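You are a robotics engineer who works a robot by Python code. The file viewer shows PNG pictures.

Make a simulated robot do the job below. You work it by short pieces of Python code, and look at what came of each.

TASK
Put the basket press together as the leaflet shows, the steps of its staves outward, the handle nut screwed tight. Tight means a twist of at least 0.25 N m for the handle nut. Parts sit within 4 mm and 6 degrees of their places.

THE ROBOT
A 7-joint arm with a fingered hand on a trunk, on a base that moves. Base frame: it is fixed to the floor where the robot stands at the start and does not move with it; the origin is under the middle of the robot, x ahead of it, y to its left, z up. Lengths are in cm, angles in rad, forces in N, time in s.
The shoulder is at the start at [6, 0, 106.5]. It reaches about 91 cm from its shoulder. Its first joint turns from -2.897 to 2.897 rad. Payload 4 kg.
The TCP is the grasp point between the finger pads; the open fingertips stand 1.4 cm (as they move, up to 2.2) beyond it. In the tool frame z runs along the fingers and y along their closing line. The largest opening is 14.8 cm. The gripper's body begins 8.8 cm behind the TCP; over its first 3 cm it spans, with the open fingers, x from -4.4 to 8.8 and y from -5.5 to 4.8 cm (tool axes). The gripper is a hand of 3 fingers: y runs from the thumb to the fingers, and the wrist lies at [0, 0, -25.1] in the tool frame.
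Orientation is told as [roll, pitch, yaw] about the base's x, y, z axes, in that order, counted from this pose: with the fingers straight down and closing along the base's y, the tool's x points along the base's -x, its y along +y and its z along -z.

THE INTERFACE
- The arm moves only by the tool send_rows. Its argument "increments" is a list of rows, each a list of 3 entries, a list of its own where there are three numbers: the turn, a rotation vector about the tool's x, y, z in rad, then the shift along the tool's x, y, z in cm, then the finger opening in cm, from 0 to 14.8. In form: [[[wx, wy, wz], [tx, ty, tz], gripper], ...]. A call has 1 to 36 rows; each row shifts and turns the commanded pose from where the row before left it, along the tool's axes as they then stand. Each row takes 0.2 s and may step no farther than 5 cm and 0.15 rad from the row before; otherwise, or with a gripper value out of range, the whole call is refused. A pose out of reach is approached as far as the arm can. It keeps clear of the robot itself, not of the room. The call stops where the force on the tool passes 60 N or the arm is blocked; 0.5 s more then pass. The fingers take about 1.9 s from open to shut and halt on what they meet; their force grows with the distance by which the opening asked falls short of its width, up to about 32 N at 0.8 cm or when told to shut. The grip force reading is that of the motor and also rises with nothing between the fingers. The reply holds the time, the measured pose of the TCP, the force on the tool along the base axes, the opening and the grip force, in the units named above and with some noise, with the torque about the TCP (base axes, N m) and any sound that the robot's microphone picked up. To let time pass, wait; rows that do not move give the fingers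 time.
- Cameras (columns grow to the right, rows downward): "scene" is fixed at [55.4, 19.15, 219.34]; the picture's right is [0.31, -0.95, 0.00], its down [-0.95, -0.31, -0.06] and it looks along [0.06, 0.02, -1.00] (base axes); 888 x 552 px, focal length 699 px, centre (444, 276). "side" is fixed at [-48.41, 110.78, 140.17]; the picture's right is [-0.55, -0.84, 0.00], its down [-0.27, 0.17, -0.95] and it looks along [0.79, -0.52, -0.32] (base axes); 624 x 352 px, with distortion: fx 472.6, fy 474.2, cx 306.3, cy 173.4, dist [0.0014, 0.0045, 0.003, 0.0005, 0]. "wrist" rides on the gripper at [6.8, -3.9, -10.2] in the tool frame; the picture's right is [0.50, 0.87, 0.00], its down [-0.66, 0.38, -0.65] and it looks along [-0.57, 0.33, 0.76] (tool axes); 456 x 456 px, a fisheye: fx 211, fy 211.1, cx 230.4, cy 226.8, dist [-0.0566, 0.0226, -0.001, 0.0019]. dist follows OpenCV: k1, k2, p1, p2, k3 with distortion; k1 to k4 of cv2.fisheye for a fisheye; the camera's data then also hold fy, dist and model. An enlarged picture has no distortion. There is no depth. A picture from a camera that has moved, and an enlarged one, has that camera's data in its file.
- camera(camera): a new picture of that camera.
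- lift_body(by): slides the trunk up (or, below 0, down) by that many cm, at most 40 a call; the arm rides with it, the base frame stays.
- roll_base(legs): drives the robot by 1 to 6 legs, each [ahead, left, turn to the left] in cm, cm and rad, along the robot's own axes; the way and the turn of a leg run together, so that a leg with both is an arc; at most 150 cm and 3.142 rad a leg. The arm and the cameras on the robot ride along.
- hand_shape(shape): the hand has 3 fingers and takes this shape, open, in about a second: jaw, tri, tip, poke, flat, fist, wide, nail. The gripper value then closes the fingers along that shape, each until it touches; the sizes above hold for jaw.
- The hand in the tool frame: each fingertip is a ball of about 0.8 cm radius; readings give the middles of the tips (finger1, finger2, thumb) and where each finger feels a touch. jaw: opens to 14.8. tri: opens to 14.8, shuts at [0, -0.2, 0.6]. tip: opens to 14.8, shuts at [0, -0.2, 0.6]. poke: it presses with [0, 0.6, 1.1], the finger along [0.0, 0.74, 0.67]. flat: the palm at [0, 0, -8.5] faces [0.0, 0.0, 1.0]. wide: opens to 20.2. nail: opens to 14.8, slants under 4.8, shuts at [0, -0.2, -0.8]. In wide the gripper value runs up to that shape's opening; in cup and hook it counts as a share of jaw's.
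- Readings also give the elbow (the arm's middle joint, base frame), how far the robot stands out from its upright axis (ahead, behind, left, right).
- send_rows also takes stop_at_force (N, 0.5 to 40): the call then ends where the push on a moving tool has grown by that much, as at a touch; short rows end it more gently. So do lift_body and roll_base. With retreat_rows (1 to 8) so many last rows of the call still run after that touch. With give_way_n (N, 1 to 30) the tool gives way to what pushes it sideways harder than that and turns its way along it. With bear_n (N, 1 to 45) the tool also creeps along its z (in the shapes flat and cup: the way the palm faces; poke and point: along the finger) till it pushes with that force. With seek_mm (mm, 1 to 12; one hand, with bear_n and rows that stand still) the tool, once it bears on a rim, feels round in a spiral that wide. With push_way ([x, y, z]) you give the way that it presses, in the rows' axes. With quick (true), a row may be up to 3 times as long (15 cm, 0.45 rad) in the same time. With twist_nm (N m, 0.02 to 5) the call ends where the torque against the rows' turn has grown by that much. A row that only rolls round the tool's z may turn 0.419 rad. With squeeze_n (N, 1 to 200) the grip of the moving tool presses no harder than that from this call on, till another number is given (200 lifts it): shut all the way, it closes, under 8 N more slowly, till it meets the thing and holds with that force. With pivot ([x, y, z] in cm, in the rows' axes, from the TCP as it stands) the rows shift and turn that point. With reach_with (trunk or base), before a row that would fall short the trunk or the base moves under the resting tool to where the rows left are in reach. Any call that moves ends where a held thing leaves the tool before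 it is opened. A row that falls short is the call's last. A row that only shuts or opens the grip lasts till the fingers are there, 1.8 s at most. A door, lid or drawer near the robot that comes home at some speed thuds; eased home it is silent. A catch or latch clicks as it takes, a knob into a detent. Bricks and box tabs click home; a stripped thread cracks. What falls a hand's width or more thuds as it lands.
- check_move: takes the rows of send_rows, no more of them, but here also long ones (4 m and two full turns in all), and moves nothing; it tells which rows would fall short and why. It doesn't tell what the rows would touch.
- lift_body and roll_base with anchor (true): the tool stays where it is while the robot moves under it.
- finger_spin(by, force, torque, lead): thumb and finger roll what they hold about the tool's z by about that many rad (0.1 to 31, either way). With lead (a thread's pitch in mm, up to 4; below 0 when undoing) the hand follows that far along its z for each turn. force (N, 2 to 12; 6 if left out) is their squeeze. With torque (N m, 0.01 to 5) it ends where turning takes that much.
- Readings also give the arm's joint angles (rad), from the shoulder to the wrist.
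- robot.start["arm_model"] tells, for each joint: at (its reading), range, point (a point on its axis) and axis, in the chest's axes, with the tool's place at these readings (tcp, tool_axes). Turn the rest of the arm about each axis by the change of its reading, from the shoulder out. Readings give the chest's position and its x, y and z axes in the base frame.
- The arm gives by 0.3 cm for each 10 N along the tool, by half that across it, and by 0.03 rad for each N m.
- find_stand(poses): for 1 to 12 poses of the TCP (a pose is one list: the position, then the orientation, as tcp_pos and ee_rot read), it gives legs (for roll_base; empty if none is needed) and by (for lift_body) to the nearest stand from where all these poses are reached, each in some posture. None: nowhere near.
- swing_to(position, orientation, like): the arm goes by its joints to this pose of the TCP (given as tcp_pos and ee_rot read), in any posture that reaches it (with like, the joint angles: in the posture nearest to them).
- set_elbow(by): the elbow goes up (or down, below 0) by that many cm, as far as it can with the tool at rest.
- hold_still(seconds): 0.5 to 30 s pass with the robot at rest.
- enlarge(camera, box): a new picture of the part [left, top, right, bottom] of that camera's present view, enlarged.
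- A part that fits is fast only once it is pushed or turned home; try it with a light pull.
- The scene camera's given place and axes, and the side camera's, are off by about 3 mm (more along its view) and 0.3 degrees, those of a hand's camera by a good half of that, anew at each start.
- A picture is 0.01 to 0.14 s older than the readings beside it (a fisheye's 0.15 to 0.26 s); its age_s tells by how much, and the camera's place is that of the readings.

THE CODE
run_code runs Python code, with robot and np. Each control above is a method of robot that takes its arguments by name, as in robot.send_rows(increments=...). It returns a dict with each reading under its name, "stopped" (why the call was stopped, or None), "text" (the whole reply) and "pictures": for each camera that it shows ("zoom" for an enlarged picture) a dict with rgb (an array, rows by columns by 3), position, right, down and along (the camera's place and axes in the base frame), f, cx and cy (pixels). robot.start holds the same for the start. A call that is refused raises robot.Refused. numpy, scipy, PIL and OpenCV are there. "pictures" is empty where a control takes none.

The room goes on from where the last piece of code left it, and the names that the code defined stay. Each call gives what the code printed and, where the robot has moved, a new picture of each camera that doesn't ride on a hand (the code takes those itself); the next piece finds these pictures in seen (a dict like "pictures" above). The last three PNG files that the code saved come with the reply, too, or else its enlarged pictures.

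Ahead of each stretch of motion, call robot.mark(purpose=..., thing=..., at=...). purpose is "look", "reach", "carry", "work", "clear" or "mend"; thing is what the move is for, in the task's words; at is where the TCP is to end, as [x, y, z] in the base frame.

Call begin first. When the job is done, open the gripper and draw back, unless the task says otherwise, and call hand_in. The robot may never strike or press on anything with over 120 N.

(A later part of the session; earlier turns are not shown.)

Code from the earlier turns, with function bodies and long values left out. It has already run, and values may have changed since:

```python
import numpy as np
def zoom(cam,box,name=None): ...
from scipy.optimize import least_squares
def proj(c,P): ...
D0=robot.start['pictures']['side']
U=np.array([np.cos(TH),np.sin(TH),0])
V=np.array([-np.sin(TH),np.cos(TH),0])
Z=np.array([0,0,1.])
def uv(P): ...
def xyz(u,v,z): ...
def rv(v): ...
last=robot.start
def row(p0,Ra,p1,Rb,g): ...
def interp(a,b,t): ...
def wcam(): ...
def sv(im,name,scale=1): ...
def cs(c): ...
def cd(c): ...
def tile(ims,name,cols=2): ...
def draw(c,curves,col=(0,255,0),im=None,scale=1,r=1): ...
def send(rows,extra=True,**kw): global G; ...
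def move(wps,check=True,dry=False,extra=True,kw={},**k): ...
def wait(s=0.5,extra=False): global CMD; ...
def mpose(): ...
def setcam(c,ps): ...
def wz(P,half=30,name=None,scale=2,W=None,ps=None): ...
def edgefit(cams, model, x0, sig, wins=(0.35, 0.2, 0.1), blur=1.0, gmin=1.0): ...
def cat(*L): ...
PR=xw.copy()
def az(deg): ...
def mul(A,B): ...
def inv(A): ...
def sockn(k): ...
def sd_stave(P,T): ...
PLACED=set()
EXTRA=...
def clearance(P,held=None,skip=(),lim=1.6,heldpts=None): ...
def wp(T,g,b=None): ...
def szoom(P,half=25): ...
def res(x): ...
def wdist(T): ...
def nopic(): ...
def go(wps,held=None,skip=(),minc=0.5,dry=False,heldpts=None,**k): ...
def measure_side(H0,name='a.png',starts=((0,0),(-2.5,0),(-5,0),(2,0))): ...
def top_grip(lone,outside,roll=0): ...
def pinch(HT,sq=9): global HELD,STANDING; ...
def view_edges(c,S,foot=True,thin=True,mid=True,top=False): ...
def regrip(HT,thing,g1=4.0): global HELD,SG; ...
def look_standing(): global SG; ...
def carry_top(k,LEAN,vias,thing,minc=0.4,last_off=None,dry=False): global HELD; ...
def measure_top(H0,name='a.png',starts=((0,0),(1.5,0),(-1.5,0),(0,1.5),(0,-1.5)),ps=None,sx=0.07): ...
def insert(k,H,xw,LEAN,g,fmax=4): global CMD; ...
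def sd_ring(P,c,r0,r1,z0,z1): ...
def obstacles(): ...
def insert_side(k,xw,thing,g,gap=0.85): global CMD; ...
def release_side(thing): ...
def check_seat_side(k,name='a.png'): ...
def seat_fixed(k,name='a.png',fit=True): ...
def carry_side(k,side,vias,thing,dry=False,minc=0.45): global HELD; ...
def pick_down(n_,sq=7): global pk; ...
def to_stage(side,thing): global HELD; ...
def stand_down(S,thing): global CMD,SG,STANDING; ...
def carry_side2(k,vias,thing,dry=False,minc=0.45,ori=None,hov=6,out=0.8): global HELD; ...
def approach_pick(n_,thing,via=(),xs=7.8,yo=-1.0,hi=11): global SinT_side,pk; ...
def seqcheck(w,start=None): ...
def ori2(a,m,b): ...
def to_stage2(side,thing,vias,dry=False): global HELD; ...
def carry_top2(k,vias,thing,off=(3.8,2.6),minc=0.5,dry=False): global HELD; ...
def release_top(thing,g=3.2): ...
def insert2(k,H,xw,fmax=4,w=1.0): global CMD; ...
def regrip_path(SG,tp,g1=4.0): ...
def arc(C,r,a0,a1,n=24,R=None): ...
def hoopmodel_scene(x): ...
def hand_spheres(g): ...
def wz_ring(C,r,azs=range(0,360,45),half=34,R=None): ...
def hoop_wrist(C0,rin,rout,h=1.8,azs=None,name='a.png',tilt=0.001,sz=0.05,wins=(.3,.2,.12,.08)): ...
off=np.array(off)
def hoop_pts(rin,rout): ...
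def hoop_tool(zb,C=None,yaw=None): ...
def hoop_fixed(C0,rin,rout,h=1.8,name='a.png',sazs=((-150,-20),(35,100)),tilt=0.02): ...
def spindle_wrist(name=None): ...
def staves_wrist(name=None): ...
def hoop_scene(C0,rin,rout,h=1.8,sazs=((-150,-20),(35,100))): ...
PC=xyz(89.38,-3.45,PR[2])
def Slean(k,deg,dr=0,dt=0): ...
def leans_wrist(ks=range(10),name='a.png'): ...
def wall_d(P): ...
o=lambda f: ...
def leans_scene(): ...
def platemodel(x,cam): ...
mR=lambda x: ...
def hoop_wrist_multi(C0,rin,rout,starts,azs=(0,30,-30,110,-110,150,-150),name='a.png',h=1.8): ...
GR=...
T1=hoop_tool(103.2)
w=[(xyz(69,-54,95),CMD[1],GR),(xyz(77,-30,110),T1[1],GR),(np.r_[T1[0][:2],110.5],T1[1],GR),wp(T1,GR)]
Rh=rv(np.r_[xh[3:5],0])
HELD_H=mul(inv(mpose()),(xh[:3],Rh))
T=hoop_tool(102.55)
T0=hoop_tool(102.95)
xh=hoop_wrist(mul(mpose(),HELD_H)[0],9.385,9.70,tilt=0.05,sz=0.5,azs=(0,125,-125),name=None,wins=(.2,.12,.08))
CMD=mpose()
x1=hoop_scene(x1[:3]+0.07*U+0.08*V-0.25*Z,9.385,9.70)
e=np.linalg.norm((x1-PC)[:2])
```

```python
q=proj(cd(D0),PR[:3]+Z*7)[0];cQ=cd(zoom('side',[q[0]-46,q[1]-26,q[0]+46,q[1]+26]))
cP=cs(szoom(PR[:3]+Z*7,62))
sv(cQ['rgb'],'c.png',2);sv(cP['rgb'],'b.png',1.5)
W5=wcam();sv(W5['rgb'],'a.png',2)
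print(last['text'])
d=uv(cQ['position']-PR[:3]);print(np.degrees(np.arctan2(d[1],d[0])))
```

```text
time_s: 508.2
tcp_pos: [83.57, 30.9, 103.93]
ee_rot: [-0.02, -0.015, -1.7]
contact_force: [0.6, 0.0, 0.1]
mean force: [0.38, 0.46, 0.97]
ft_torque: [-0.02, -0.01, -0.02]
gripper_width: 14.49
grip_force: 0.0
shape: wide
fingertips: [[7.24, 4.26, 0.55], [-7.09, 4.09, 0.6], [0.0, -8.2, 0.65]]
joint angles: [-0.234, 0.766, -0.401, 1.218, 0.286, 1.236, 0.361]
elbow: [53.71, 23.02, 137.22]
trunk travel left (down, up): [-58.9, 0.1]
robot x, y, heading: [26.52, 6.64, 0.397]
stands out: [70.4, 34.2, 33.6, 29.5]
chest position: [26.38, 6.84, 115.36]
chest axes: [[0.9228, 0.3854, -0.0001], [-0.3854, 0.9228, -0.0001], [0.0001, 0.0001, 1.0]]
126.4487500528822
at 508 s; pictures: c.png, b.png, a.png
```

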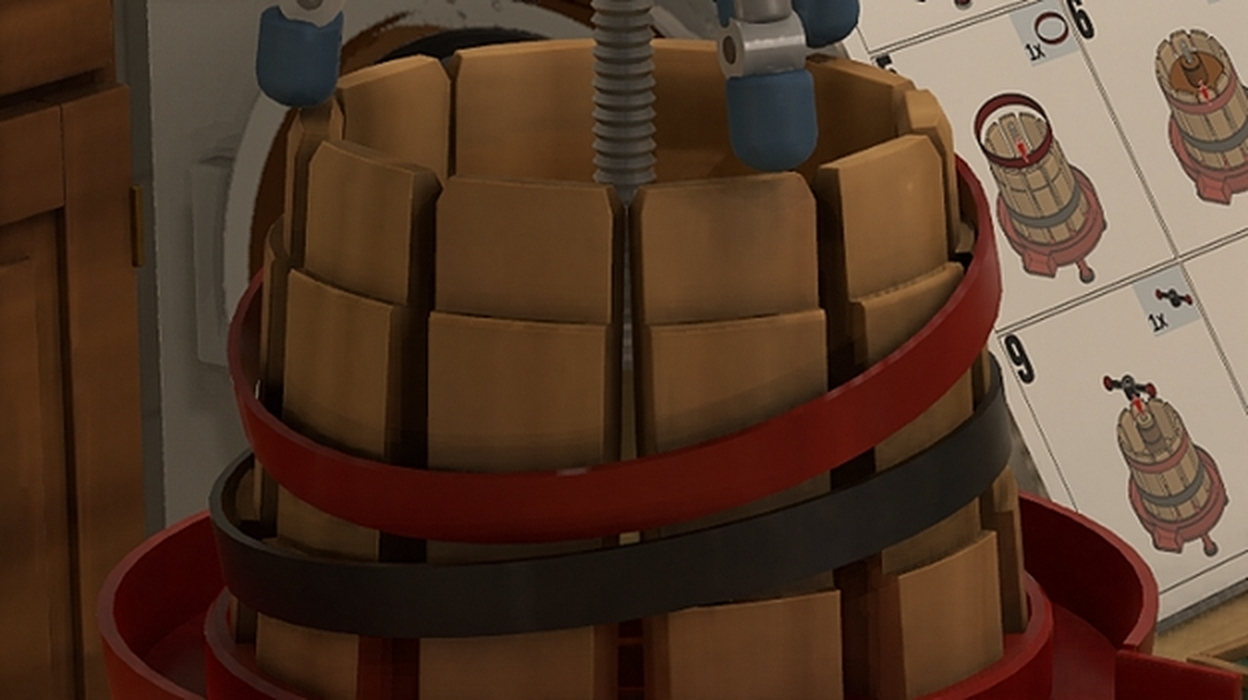

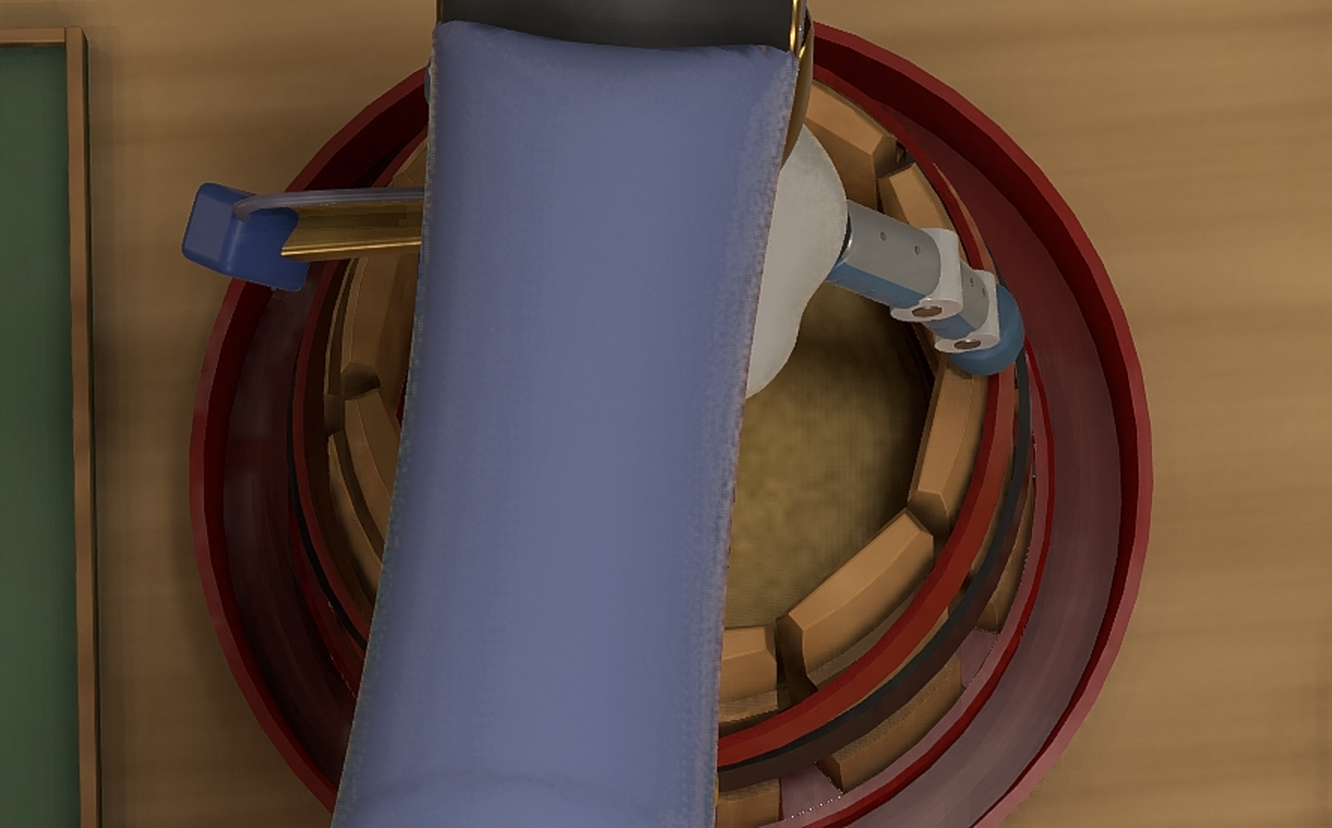

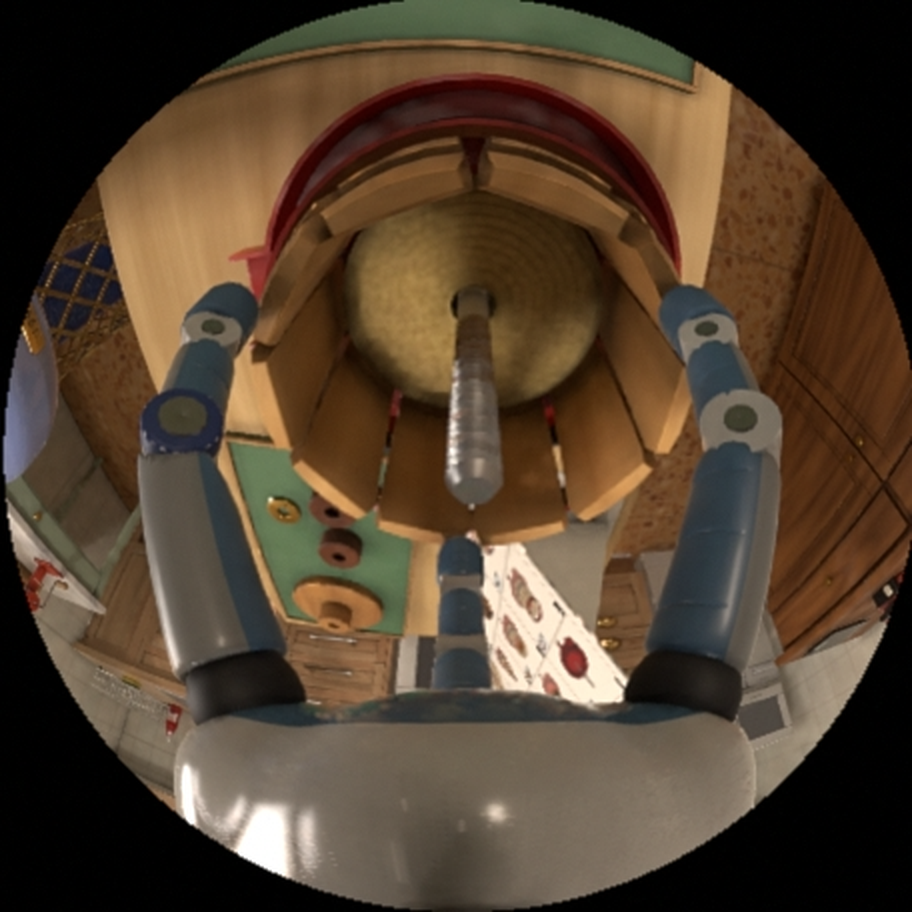

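```python
def ringP(x,r,dz,n=360):
    R=rv(np.r_[x[3:5],0]);return arc(x[:3]+dz*R[:,2],r,0,360,n,R)[0]
def fitpts(obs,x0):
    def res(x):
        out=[]
        for c,s,r,dz,pts in obs:
            q=proj(c,ringP(x,r,dz,1440))
            for p in pts: out.append(np.min(np.linalg.norm(q-(np.array(p)+.5)/s+.5,axis=1)))
        return np.array(out)
    s=least_squares(res,x0,loss='soft_l1',f_scale=2,x_scale=[1,1,1,.1,.1],diff_step=None,method='trf',jac='3-point') if False else None
    from scipy.optimize import minimize
    s=minimize(lambda y:np.sum(np.sqrt(res(x0+y*[1,1,1,.1,.1])**2+1)),np.zeros(5),method='Powell');x=x0+s.x*[1,1,1,.1,.1];print('   res',np.median(res(x)).round(2));return x
def descr(x,nm):
    R=rv(np.r_[x[3:5],0]);n=uv(R[:,2]);B=x[:3]-1.8*R[:,2];d=uv(B-PC)
    print(nm,'bottom centre offset',d[:2].round(2),'z',B[2].round(2),'tilt',np.degrees(np.arccos(n[2])).round(1),'low side az',np.degrees(np.arctan2(n[1],n[0])).round(1))
xr=fitpts([(cQ,2,9.70,-1.8,[(240,440),(300,500),(400,533),(500,541),(600,535),(700,520),(800,488),(900,430),(970,375),(998,315)]),(cQ,2,9.70,0,[(229,340),(260,415),(330,452),(430,472),(560,475),(700,447),(800,410),(900,355),(960,295)]),(cP,1.5,9.54,0,[(992,400),(977,480),(947,560),(895,640),(820,708),(740,750)])],np.r_[PC[:2],98.5,np.radians(-17)*np.cross(az(80),Z)[:2]])
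xb=fitpts([(cQ,2,10.15,-1.8,[(222,580),(280,615),(400,634),(500,636),(600,627),(700,608),(800,588),(900,553),(980,505),(1012,455)]),(cQ,2,10.15,0,[(209,505),(240,540),(330,560),(440,568),(560,560),(700,540),(800,512),(900,470),(970,420)]),(cP,1.5,10.0,0,[(1022,400),(1012,480),(975,580),(915,670),(840,730),(750,770),(292,400),(299,490)])],np.r_[PC[:2],95,np.radians(-8)*np.cross(az(70),Z)[:2]])
descr(xr,'red');descr(xb,'black')
def refine(x0,rin,rout,cQ,cP,sazs=((-165,-95),),wins=(.2,.12,.08)):
    ac=126
    def m2(x):
        R=rv(np.r_[x[3:5],0]);C=x[:3];B=C-1.8*R[:,2];return cat(arc(B,rout,ac-80,ac+80,50,R),arc(C,rout,ac-80,ac+80,50,R))
    def m1(x):
        R=rv(np.r_[x[3:5],0]);return cat(*[arc(x[:3],r,a0,a1,24,R) for r in (rin,rout) for a0,a1 in sazs])
    x=x0
    for it in range(3):
        x,e,n=edgefit([cQ],m2,x,[.05,.05,.3,.03,.03],wins=wins)
        x,e1,n=edgefit([cP],m1,x,[.3,.3,.001,1e-4,1e-4],wins=wins[1:])
    print('   res',e,e1);return x
xr=refine(xr,9.385,9.70,cQ,cP);xb=refine(xb,9.84,10.15,cQ,cP);descr(xr,'red');descr(xb,'black')
cur=[ringP(xr,9.7,0,90),ringP(xr,9.7,-1.8,90),ringP(xb,10.15,0,90),ringP(xb,10.15,-1.8,90)]
sv(draw(cQ,cur,r=1.2,scale=2),'c.png',1);sv(draw(cP,[ringP(xr,9.7,0,90),ringP(xr,9.385,0,90),ringP(xb,10.15,0,90)],r=1.2,scale=1.5),'b.png',1)
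def table(xr,xb):
    print('k  az | red bottom: R_in z | red top: R_in z | black bottom R_in z | black top R_in z')
    for k in range(10):
        o=[]
        for x,r in ((xr,9.385),(xb,9.84)):
            for dz in (-1.8,0):
                P=ringP(x,r,dz,721);d=(P-PC)*[1,1,0];i=np.argmax(d@sockn(k)/np.linalg.norm(d,axis=1));o+=[np.linalg.norm(d[i]),P[i,2]]
        print(k,round(0.6-36*k+(360 if k>5 else 0)),np.round(o,2))
table(xr,xb)
```

```text
res 1.02
   res 1.13
red bottom centre offset [-0.18  0.32] z 96.66 tilt 15.1 low side az 85.9
black bottom centre offset [0.17 0.22] z 92.46 tilt 7.8 low side az 35.8
   res 0.018 0.009
   res 0.005 0.011
red bottom centre offset [-0.01  0.31] z 96.62 tilt 15.1 low side az 85.4
black bottom centre offset [0.21 0.2 ] z 92.48 tilt 8.8 low side az 33.6
k  az | red bottom: R_in z | red top: R_in z | black bottom R_in z | black top R_in z
0 1 [ 9.37 96.47  9.39 98.34  9.97 91.22 10.2  93.01]
1 -35 [ 9.1  97.97  8.83 99.79  9.88 91.97  9.97 93.79]
2 -71 [  8.81  98.89   8.37 100.65   9.71  92.91   9.62  94.72]
3 -107 [  8.79  99.01   8.33 100.76   9.52  93.67   9.3   95.46]
4 -143 [  9.06  98.31   8.72 100.12   9.44  93.98   9.16  95.76]
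5 -179 [ 9.38 96.95  9.31 98.79  9.55 93.76  9.31 95.55]
6 145 [ 9.49 95.41  9.72 97.24  9.76 93.06  9.65 94.88]
7 109 [ 9.41 94.38  9.84 96.14  9.95 92.12 10.01 93.94]
8 73 [ 9.37 94.25  9.82 95.99 10.02 91.31 10.23 93.11]
9 37 [ 9.42 95.04  9.73 96.84 10.01 90.97 10.28 92.75]
at 508 s; pictures: c.png, b.png
```

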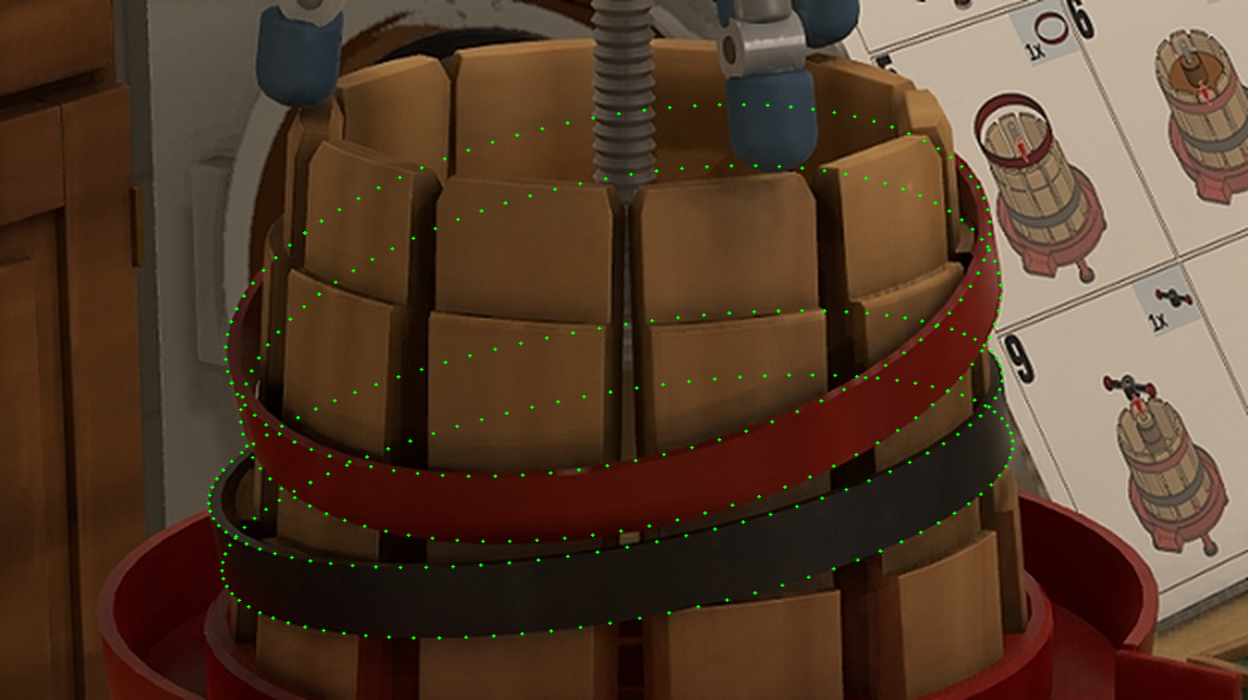

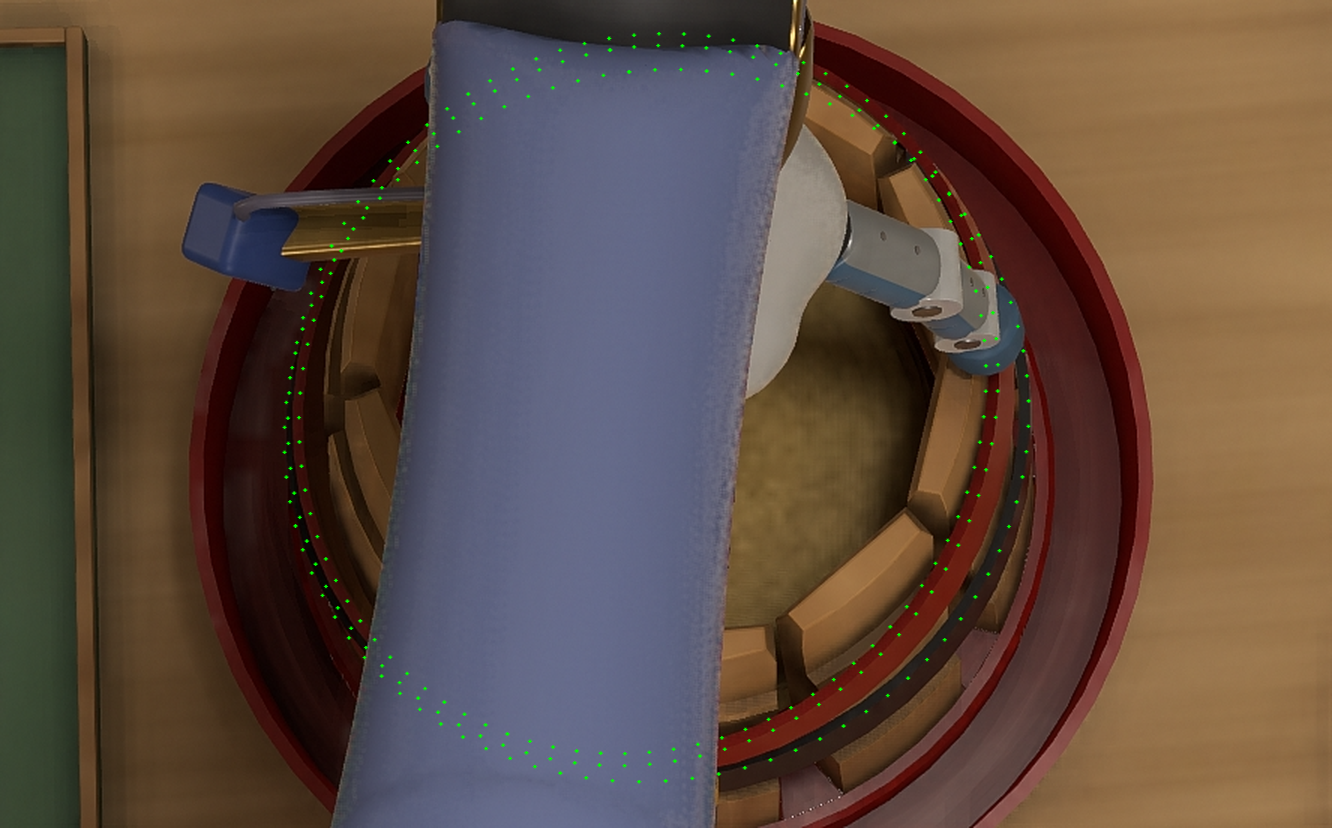

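```python
LEANS={0:3.8,1:4.3,2:4.8,3:5.2,4:5.1,5:5.1,6:5.0,7:4.5,8:4.3,9:4.0}
def sd_hoop(P,x,rin,rout):
    R=rv(np.r_[x[3:5],0]);Q=(P-x[:3])@R;r=np.hypot(Q[:,0],Q[:,1])
    a=np.abs(r-(rin+rout)/2)-(rout-rin)/2;b=np.abs(Q[:,2]+0.9)-0.9
    return np.hypot(np.maximum(a,0),np.maximum(b,0))+np.minimum(np.maximum(a,b),0)
PLACED.clear()
for k in range(10): EXTRA[f'st{k}']=lambda P,k=k:sd_stave(P,Slean(k,LEANS[k],off[k][2]*.5,off[k][1]))
EXTRA['hoopB']=lambda P:sd_hoop(P,xb,9.84,10.15);EXTRA['hoopR']=lambda P:sd_hoop(P,xr,9.385,9.70)
def thumb_pose(phi,Rr,z,alpha,g):
    n=az(phi);a=np.radians(alpha);zt=-Z*np.cos(a)-n*np.sin(a);yt=-n*np.cos(a)+Z*np.sin(a);R=np.c_[np.cross(yt,zt),yt,zt]
    return (np.r_[PC[:2],z]+Rr*n-R@[0,-(g/2+0.8),0.6],R)
def cyl(P):
    d=uv(np.array(P)-PC);return np.array([np.hypot(d[0],d[1]),np.degrees(np.arctan2(d[1],d[0])),P[2]]).round(2)
def thumb_now():
    T=mpose();return cyl(T[0]+T[1]@np.array(last['fingertips'][2]))
PH=-89.4;GK=8.4
T1=thumb_pose(PH,10.6,98.0,58,GK);T0=thumb_pose(PH,13,98.6,58,GK)
CMD=mpose();a=(*CMD,0);b=(*T0,0);o=lambda f:interp(a,b,f)[1]
w=[(CMD[0]+5.5*Z,CMD[1],14.0),(xyz(88.5,-9,111),o(0.45),10),(T0[0]+2*Z+1*az(PH),o(0.93),GK),wp(T0,GK),wp(T1,GK)]
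P=go(w,speed=0.8,dry=True);print(uv(T1[0]),wdist(T1),wdist(T0))
for Rr,z in ((9.6,98.1),(9.45,99.3),(8.95,100.6),(8.8,102.2),(8.1,103.5)):
    T=thumb_pose(PH,Rr,z,58,GK);print(Rr,z,{k[1]:v[0] for k,v in clearance([(*T,GK),(*T,GK)]).items()})
```

```text
25 rows; near: {'hand-st0': (1.42, 0.01), 'hand-st2': (0.54, 0.01), 'hand-st3': (0.4, 0.01), 'hand-st6': (0.55, 0.01), 'hand-st9': (0.19, 0.01), 'hand-st1': (1.1, 1.0), 'hand-st4': (1.09, 1.0), 'hand-hoopR': (1.21, 1.0)}
ok 25 rows
[ 89.47 -11.91 102.56] 63.9 65.07
9.6 98.1 {'st1': 1.17, 'st2': -0.03, 'st3': -0.01, 'st4': 1.16, 'hoopR': 0.41}
9.45 99.3 {'st2': -0.09, 'st3': -0.06, 'hoopR': -0.29}
8.95 100.6 {'st2': -0.2, 'st3': -0.16, 'hoopR': -0.44}
8.8 102.2 {'st2': -0.24, 'st3': -0.19, 'hoopR': 0.44}
8.1 103.5 {'st2': -0.01, 'st3': -0.02}
at 508 s; pictures: scene, side
```

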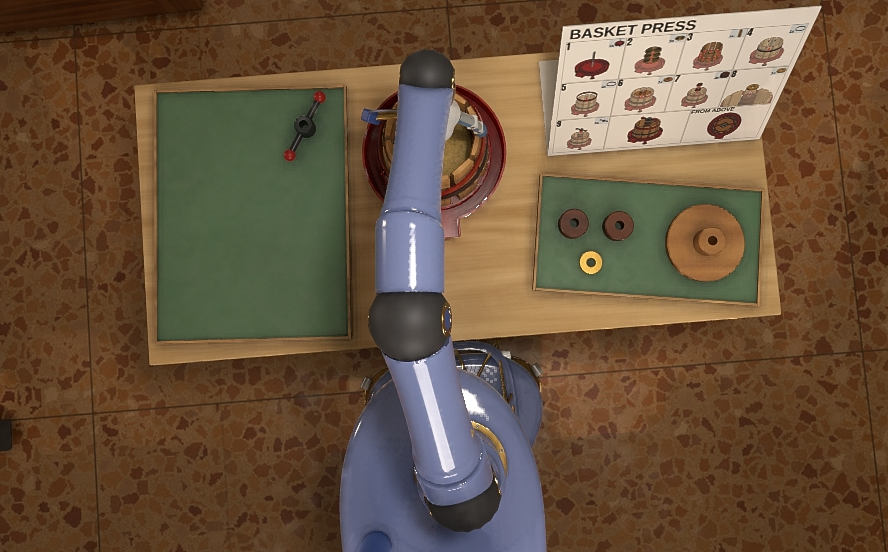

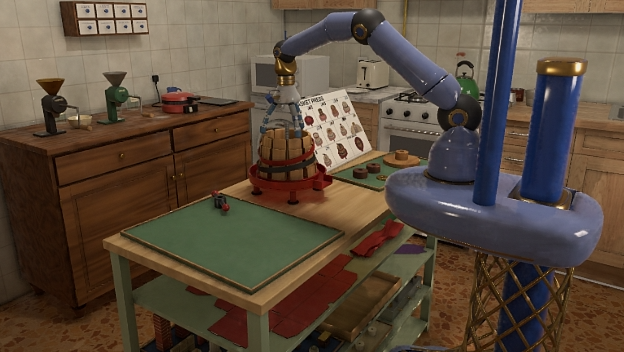

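```python
import inspect
q=proj(cd(D0),PR[:3]+Z*7)[0];cQ=cd(zoom('side',[q[0]-60,q[1]-34,q[0]+60,q[1]+34]))
sv(cQ['rgb'],'a.png',2)
cP=cs(szoom(np.r_[PC[:2],97],70));sv(cP['rgb'],'b.png',1)
W=wcam();sv(W['rgb'],'c.png',2)
descr(xr,'red');descr(xb,'black');print(LEANS)
print(len(w),[ (uv(a[0]).round(1),a[2]) for a in w])
print(last['text'])
```

```text
red bottom centre offset [-0.01  0.31] z 96.62 tilt 15.1 low side az 85.4
black bottom centre offset [0.21 0.2 ] z 92.48 tilt 8.8 low side az 33.6
{0: 3.8, 1: 4.3, 2: 4.8, 3: 5.2, 4: 5.1, 5: 5.1, 6: 5.0, 7: 4.5, 8: 4.3, 9: 4.0}
5 [(array([ 89.1,  -3.3, 109.5]), 14.0), (array([ 88.5,  -9. , 111. ]), 10), (array([ 89.5, -15.3, 105.2]), 8.4), (array([ 89.5, -14.3, 103.2]), 8.4), (array([ 89.5, -11.9, 102.6]), 8.4)]
time_s: 508.2
tcp_pos: [83.57, 30.9, 103.93]
ee_rot: [-0.02, -0.015, -1.7]
contact_force: [0.6, 0.0, 0.1]
mean force: [0.38, 0.46, 0.97]
ft_torque: [-0.02, -0.01, -0.02]
gripper_width: 14.49
grip_force: 0.0
shape: wide
fingertips: [[7.24, 4.26, 0.55], [-7.09, 4.09, 0.6], [0.0, -8.2, 0.65]]
joint angles: [-0.234, 0.766, -0.401, 1.218, 0.286, 1.236, 0.361]
elbow: [53.71, 23.02, 137.22]
trunk travel left (down, up): [-58.9, 0.1]
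robot x, y, heading: [26.52, 6.64, 0.397]
stands out: [70.4, 34.2, 33.6, 29.5]
chest position: [26.38, 6.84, 115.36]
chest axes: [[0.9228, 0.3854, -0.0001], [-0.3854, 0.9228, -0.0001], [0.0001, 0.0001, 1.0]]
at 508 s; pictures: a.png, b.png, c.png
```

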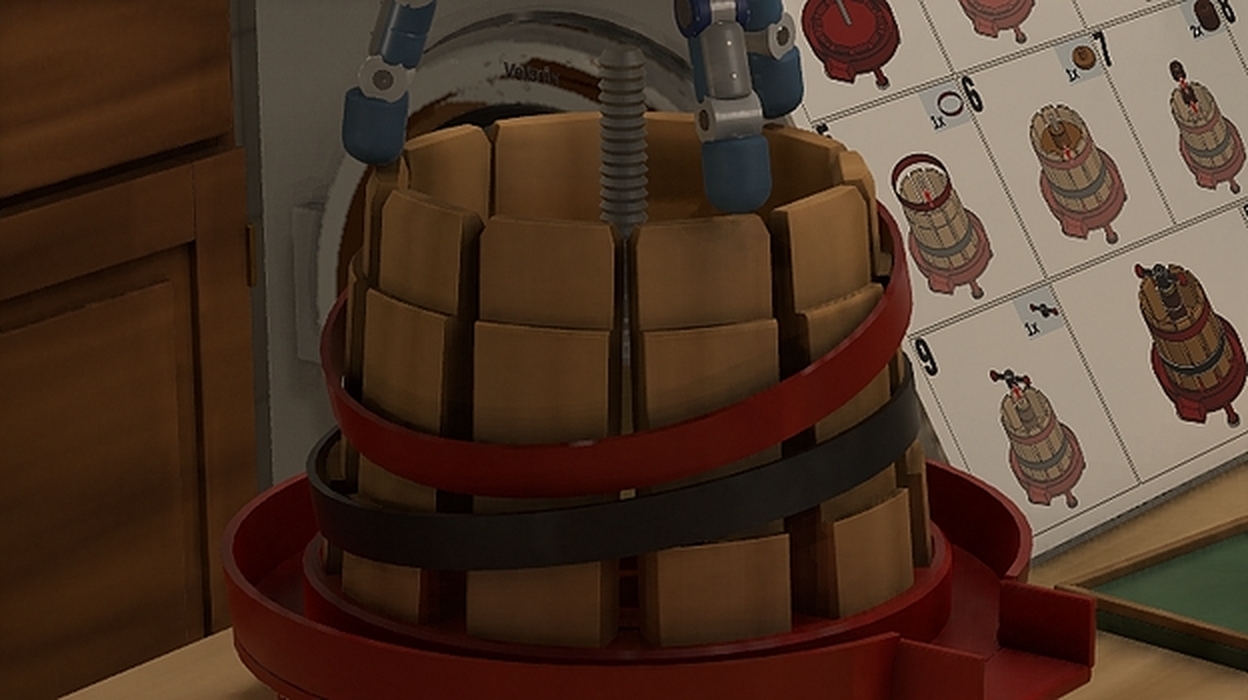

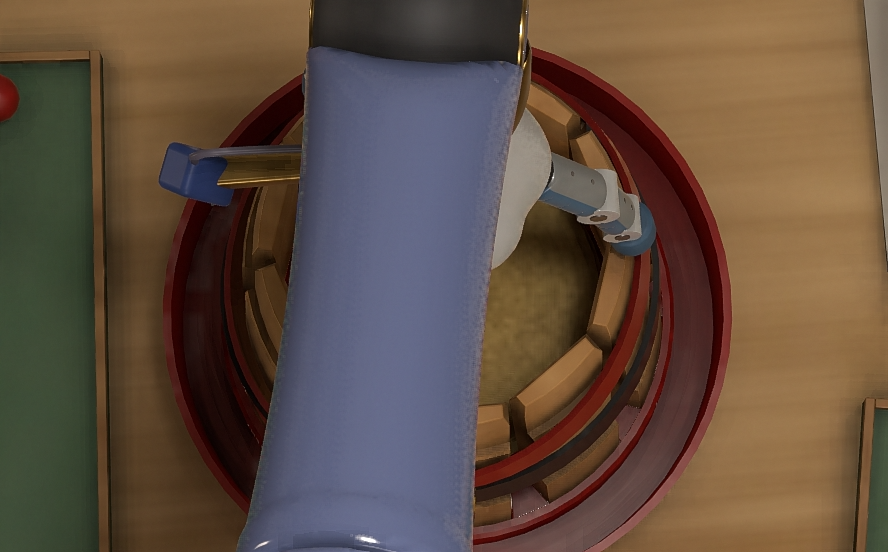

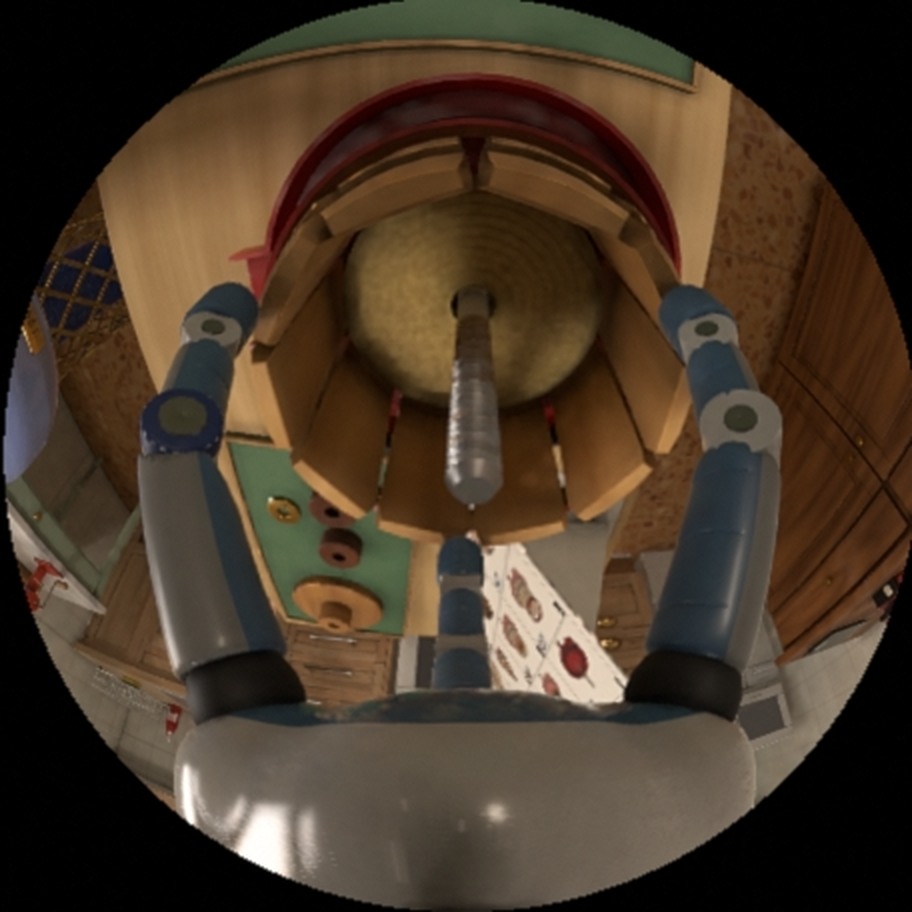

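```python
robot.mark(purpose='mend',thing='red hoop',at=[float(a) for a in T1[0]])
r=go(w,speed=0.8)
wait(0.5)
print(thumb_now(),last['contact_force'])
W=wcam();sv(W['rgb'],'c.png',2)
q=proj(cd(D0),PR[:3]+Z*7)[0];cQ=cd(zoom('side',[q[0]-60,q[1]-34,q[0]+60,q[1]+34]))
sv(cQ['rgb'],'a.png',2)
cP=cs(szoom(np.r_[PC[:2],97],70));sv(cP['rgb'],'b.png',1)
```

```text
25 rows; near: {'hand-st0': (1.42, 0.01), 'hand-st2': (0.54, 0.01), 'hand-st3': (0.4, 0.01), 'hand-st6': (0.55, 0.01), 'hand-st9': (0.19, 0.01), 'hand-st1': (1.1, 1.0), 'hand-st4': (1.09, 1.0), 'hand-hoopR': (1.21, 1.0)}
t 513.7 | uv [ 89.42 -12.12 102.74] rot [1.014, 0.003, 0.4] F [0.3, 0.4, -0.3] T [-0.03, 0.03, 0.04] w 8.43 gf 0.1 
  tips [[4.24, 2.44, 0.56], [-4.31, 2.5, 0.56], [-0.02, -4.99, 0.58]] q [0.583, 1.194, 0.269, 0.777, 0.642, 1.677, -2.089] chest [ 27.01  -3.77 115.36] head 0.22
   at [ 89.41 -12.1  102.74] meas-cmd [-0.06 -0.19  0.18] [ 2.  3. -2.] mrad
t 514.2 | uv [ 89.4  -12.12 102.72] rot [1.012, 0.004, 0.401] F [-0.8, -0.5, -0.5] T [0.0, 0.01, -0.03] w 8.43 gf 0.1 
  >> mean force : [0.17, 0.08, -0.32]
[ 10.8  -89.82  98.18] [-0.8, -0.5, -0.5]
at 514 s; pictures: scene, side, c.png, a.png, b.png
```

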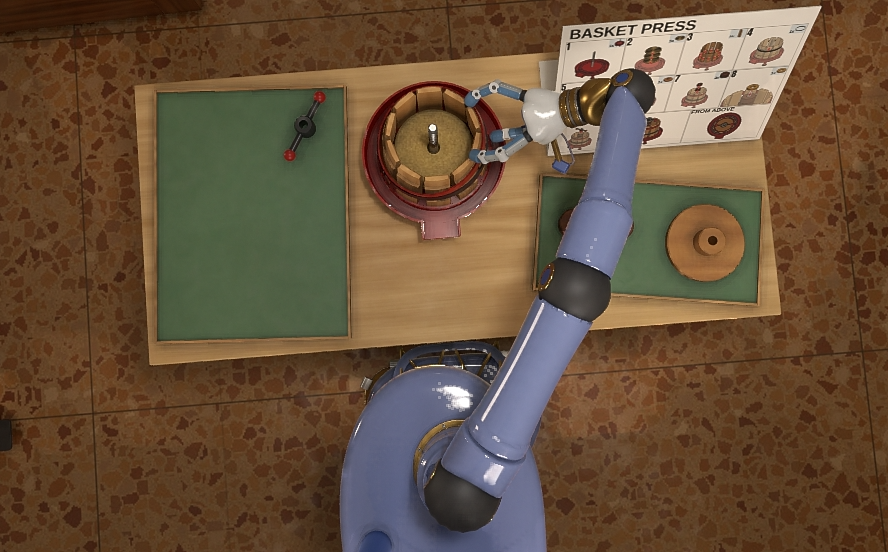

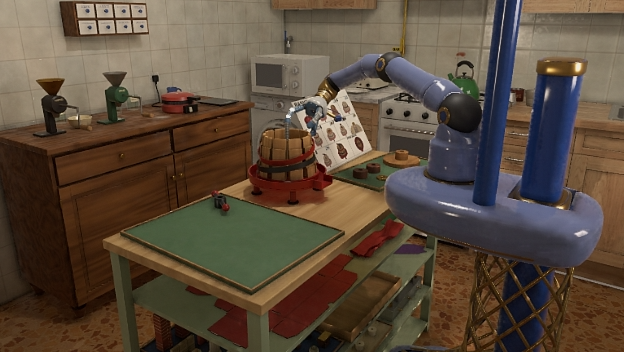

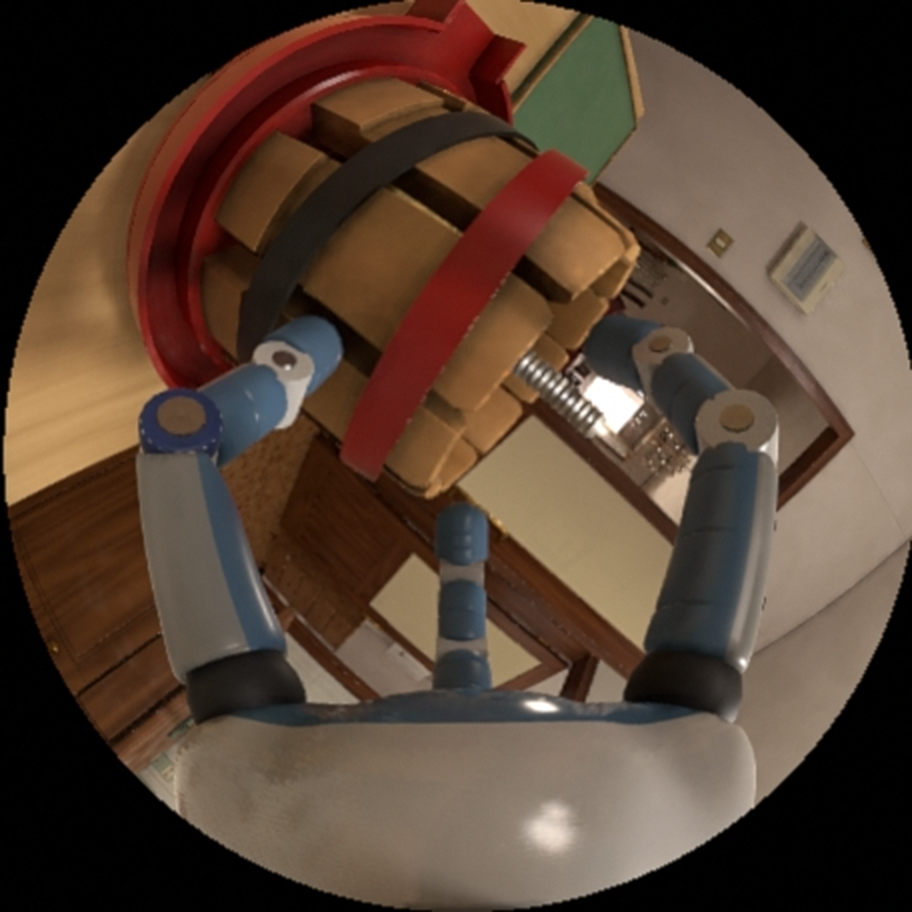

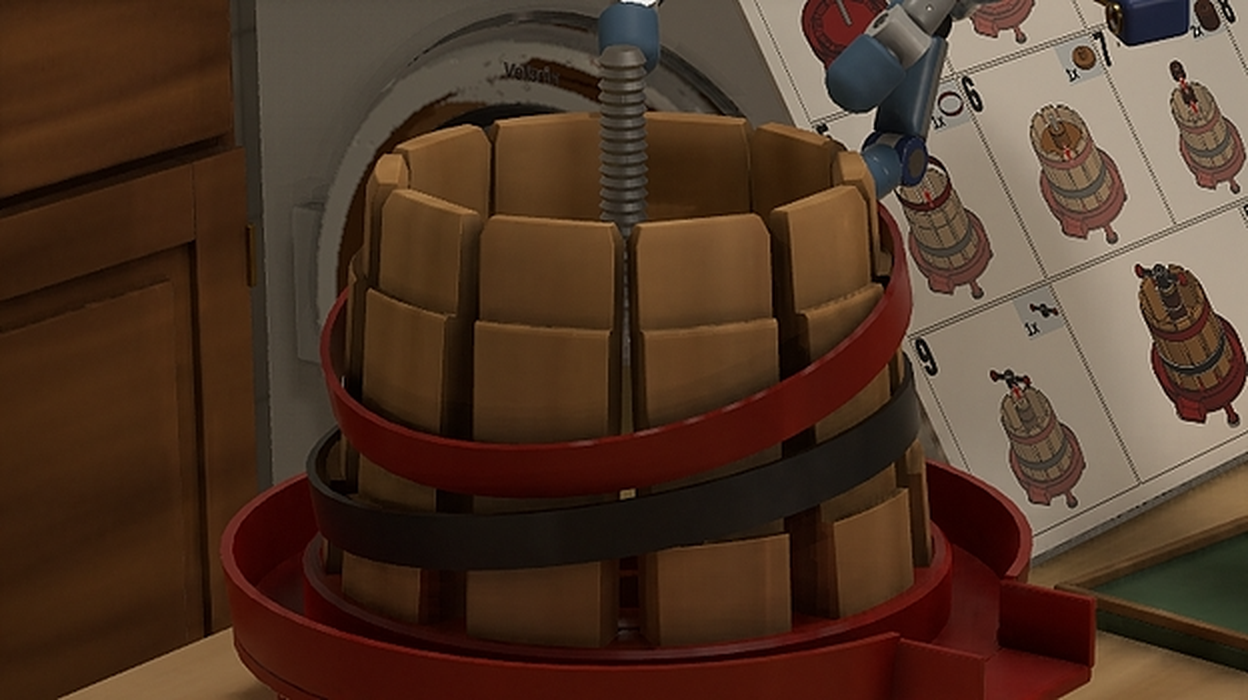

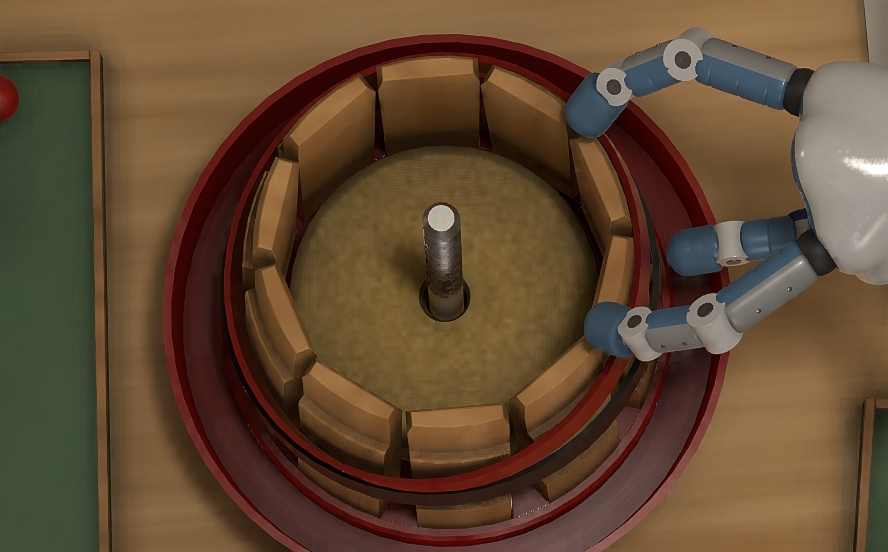

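```python
xr2=refine(xr,9.385,9.70,cQ,cP,sazs=((-175,-125),(100,175),(-75,-50)))
descr(xr2,'red')
ps=mpose()
Wc=setcam(wcam(),ps)
Pth=ps[0]+ps[1]@np.array(last['fingertips'][2])
Pc=np.r_[PC[:2],99.5]+9.2*az(-100)
z1=wz(Pc,60,ps=ps)
def mh(x):
    R=rv(np.r_[x[3:5],0]);C=x[:3];B=C-1.8*R[:,2]
    return cat(arc(B,9.70,-150,-75,40,R),arc(C,9.70,-150,-75,40,R))
z2=wz(np.r_[PC[:2],99.5]+9.2*az(-130),60,ps=ps)
x3,e,n=edgefit([z1,z2],mh,xr2,[.1,.1,.2,.01,.01],wins=(.25,.15,.1));print(e,n);descr(x3,'wrist')
tile([draw(z1,[mh(xr2)[0],mh(x3)[0]]),draw(z2,[mh(xr2)[0],mh(x3)[0]])],'a.png',2)
for x in (xr,xr2,x3):
    P=ringP(x,9.70,-1.8);c=np.array([cyl(p) for p in P]);i=np.argmin(abs(c[:,1]+89.4));P2=ringP(x,9.385,-1.8);print(c[i],cyl(P2[i]),cyl(ringP(x,9.385,0)[i]))
```

```text
res 0.004 0.009
red bottom centre offset [0.03 0.23] z 96.72 tilt 16.1 low side az 87.9
0.006 106
wrist bottom centre offset [-0.04  0.06] z 96.79 tilt 16.1 low side az 87.8
[  9.06 -89.09  99.13] [  8.76 -89.09  99.05] [  8.29 -88.78 100.79]
[  9.09 -88.93  99.41] [  8.79 -88.92  99.32] [  8.29 -88.73 101.05]
[  9.26 -89.35  99.49] [  8.96 -89.36  99.4 ] [  8.46 -89.19 101.13]
at 514 s; pictures: a.png
```

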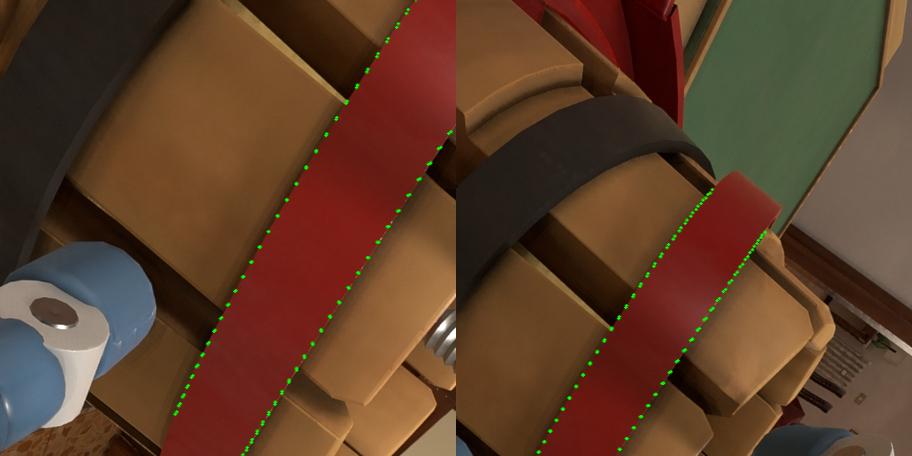

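```python
def TP(R_,z_,al=58,g=None,ph=None): return thumb_pose(PH if ph is None else ph,R_,z_,al,GK if g is None else g)
def look3(ws=True):
    global cQ,cP
    q=proj(cd(D0),PR[:3]+Z*9)[0];cQ=cd(zoom('side',[q[0]-60,q[1]-34,q[0]+60,q[1]+34]));sv(cQ['rgb'],'a.png',2)
    cP=cs(szoom(np.r_[PC[:2],97],70));sv(cP['rgb'],'b.png',1)
    if ws: W=wcam();sv(W['rgb'],'c.png',2)
r=move([wp(TP(9.6,98.25),GK,0.3),wp(TP(9.45,99.4),GK)],speed=0.12,kw=dict(stop_at_force=6))
wait(0.5)
print(thumb_now(),last['contact_force'],r['stopped']);print(last['text'][:600])
look3()
```

```text
t 515.9 | uv [ 89.47 -10.69 103.82] rot [1.012, 0.006, 0.399] F [0.7, -0.9, -3.0] T [0.0, -0.04, 0.0] w 8.65 gf 0.1 
  tips [[4.29, 2.53, 0.55], [-4.31, 2.5, 0.56], [-0.03, -5.29, 0.65]] q [0.574, 1.141, 0.279, 0.841, 0.648, 1.646, -2.08] chest [ 27.01  -3.79 115.36] head 0.21
  >> touch : [None, None, [-0.06, -4.68, 0.87]]
   at [ 89.43 -10.7  103.93] meas-cmd [-0.02  0.06 -0.03] [-1.  5. -4.] mrad
t 516.4 | uv [ 89.47 -10.71 103.81] rot [1.011, 0.006, 0.4] F [1.2, -2.6, -2.3] T [-0.03, -0.03, 0.04] w 8.56 gf 0.0 
  >> mean force : [1.06, -1.94, -2.27]
  >> touch : [None, None, [-0.01, -4.62, 0.81]]
[  9.45 -89.65  99.24] [1.2, -2.6, -2.3] None
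time_s: 516.4
tcp_pos: [86.78, 24.27, 103.81]
ee_rot: [1.011, 0.006, 0.4]
contact_force: [1.2, -2.6, -2.3]
mean force: [1.06, -1.94, -2.27]
ft_torque: [-0.03, -0.03, 0.04]
gripper_width: 8.56
grip_force: 0.0
shape: wide
fingertips: [[4.29, 2.53, 0.55], [-4.31, 2.5, 0.56], [-0.01, -5.12, 0.64]]
touch: [-, -, [-0.01, -4.62, 0.81]]
joint angles: [0.574, 1.143, 0.278, 0.841, 0.648, 1.648, -2.08]
elbow: [63.63, 4.26, 126.26]
trunk travel left (down, up): [-58.9, 0.1]
robot x, y, heading: [26.52, 6.64, 0.397]
stands out: [69.7, 34.2, 33.6, 34.2]
chest position: [26.41, 6.81, 115.36]
chest axes: [[0.
at 516 s; pictures: scene, side, a.png, b.png, c.png
```

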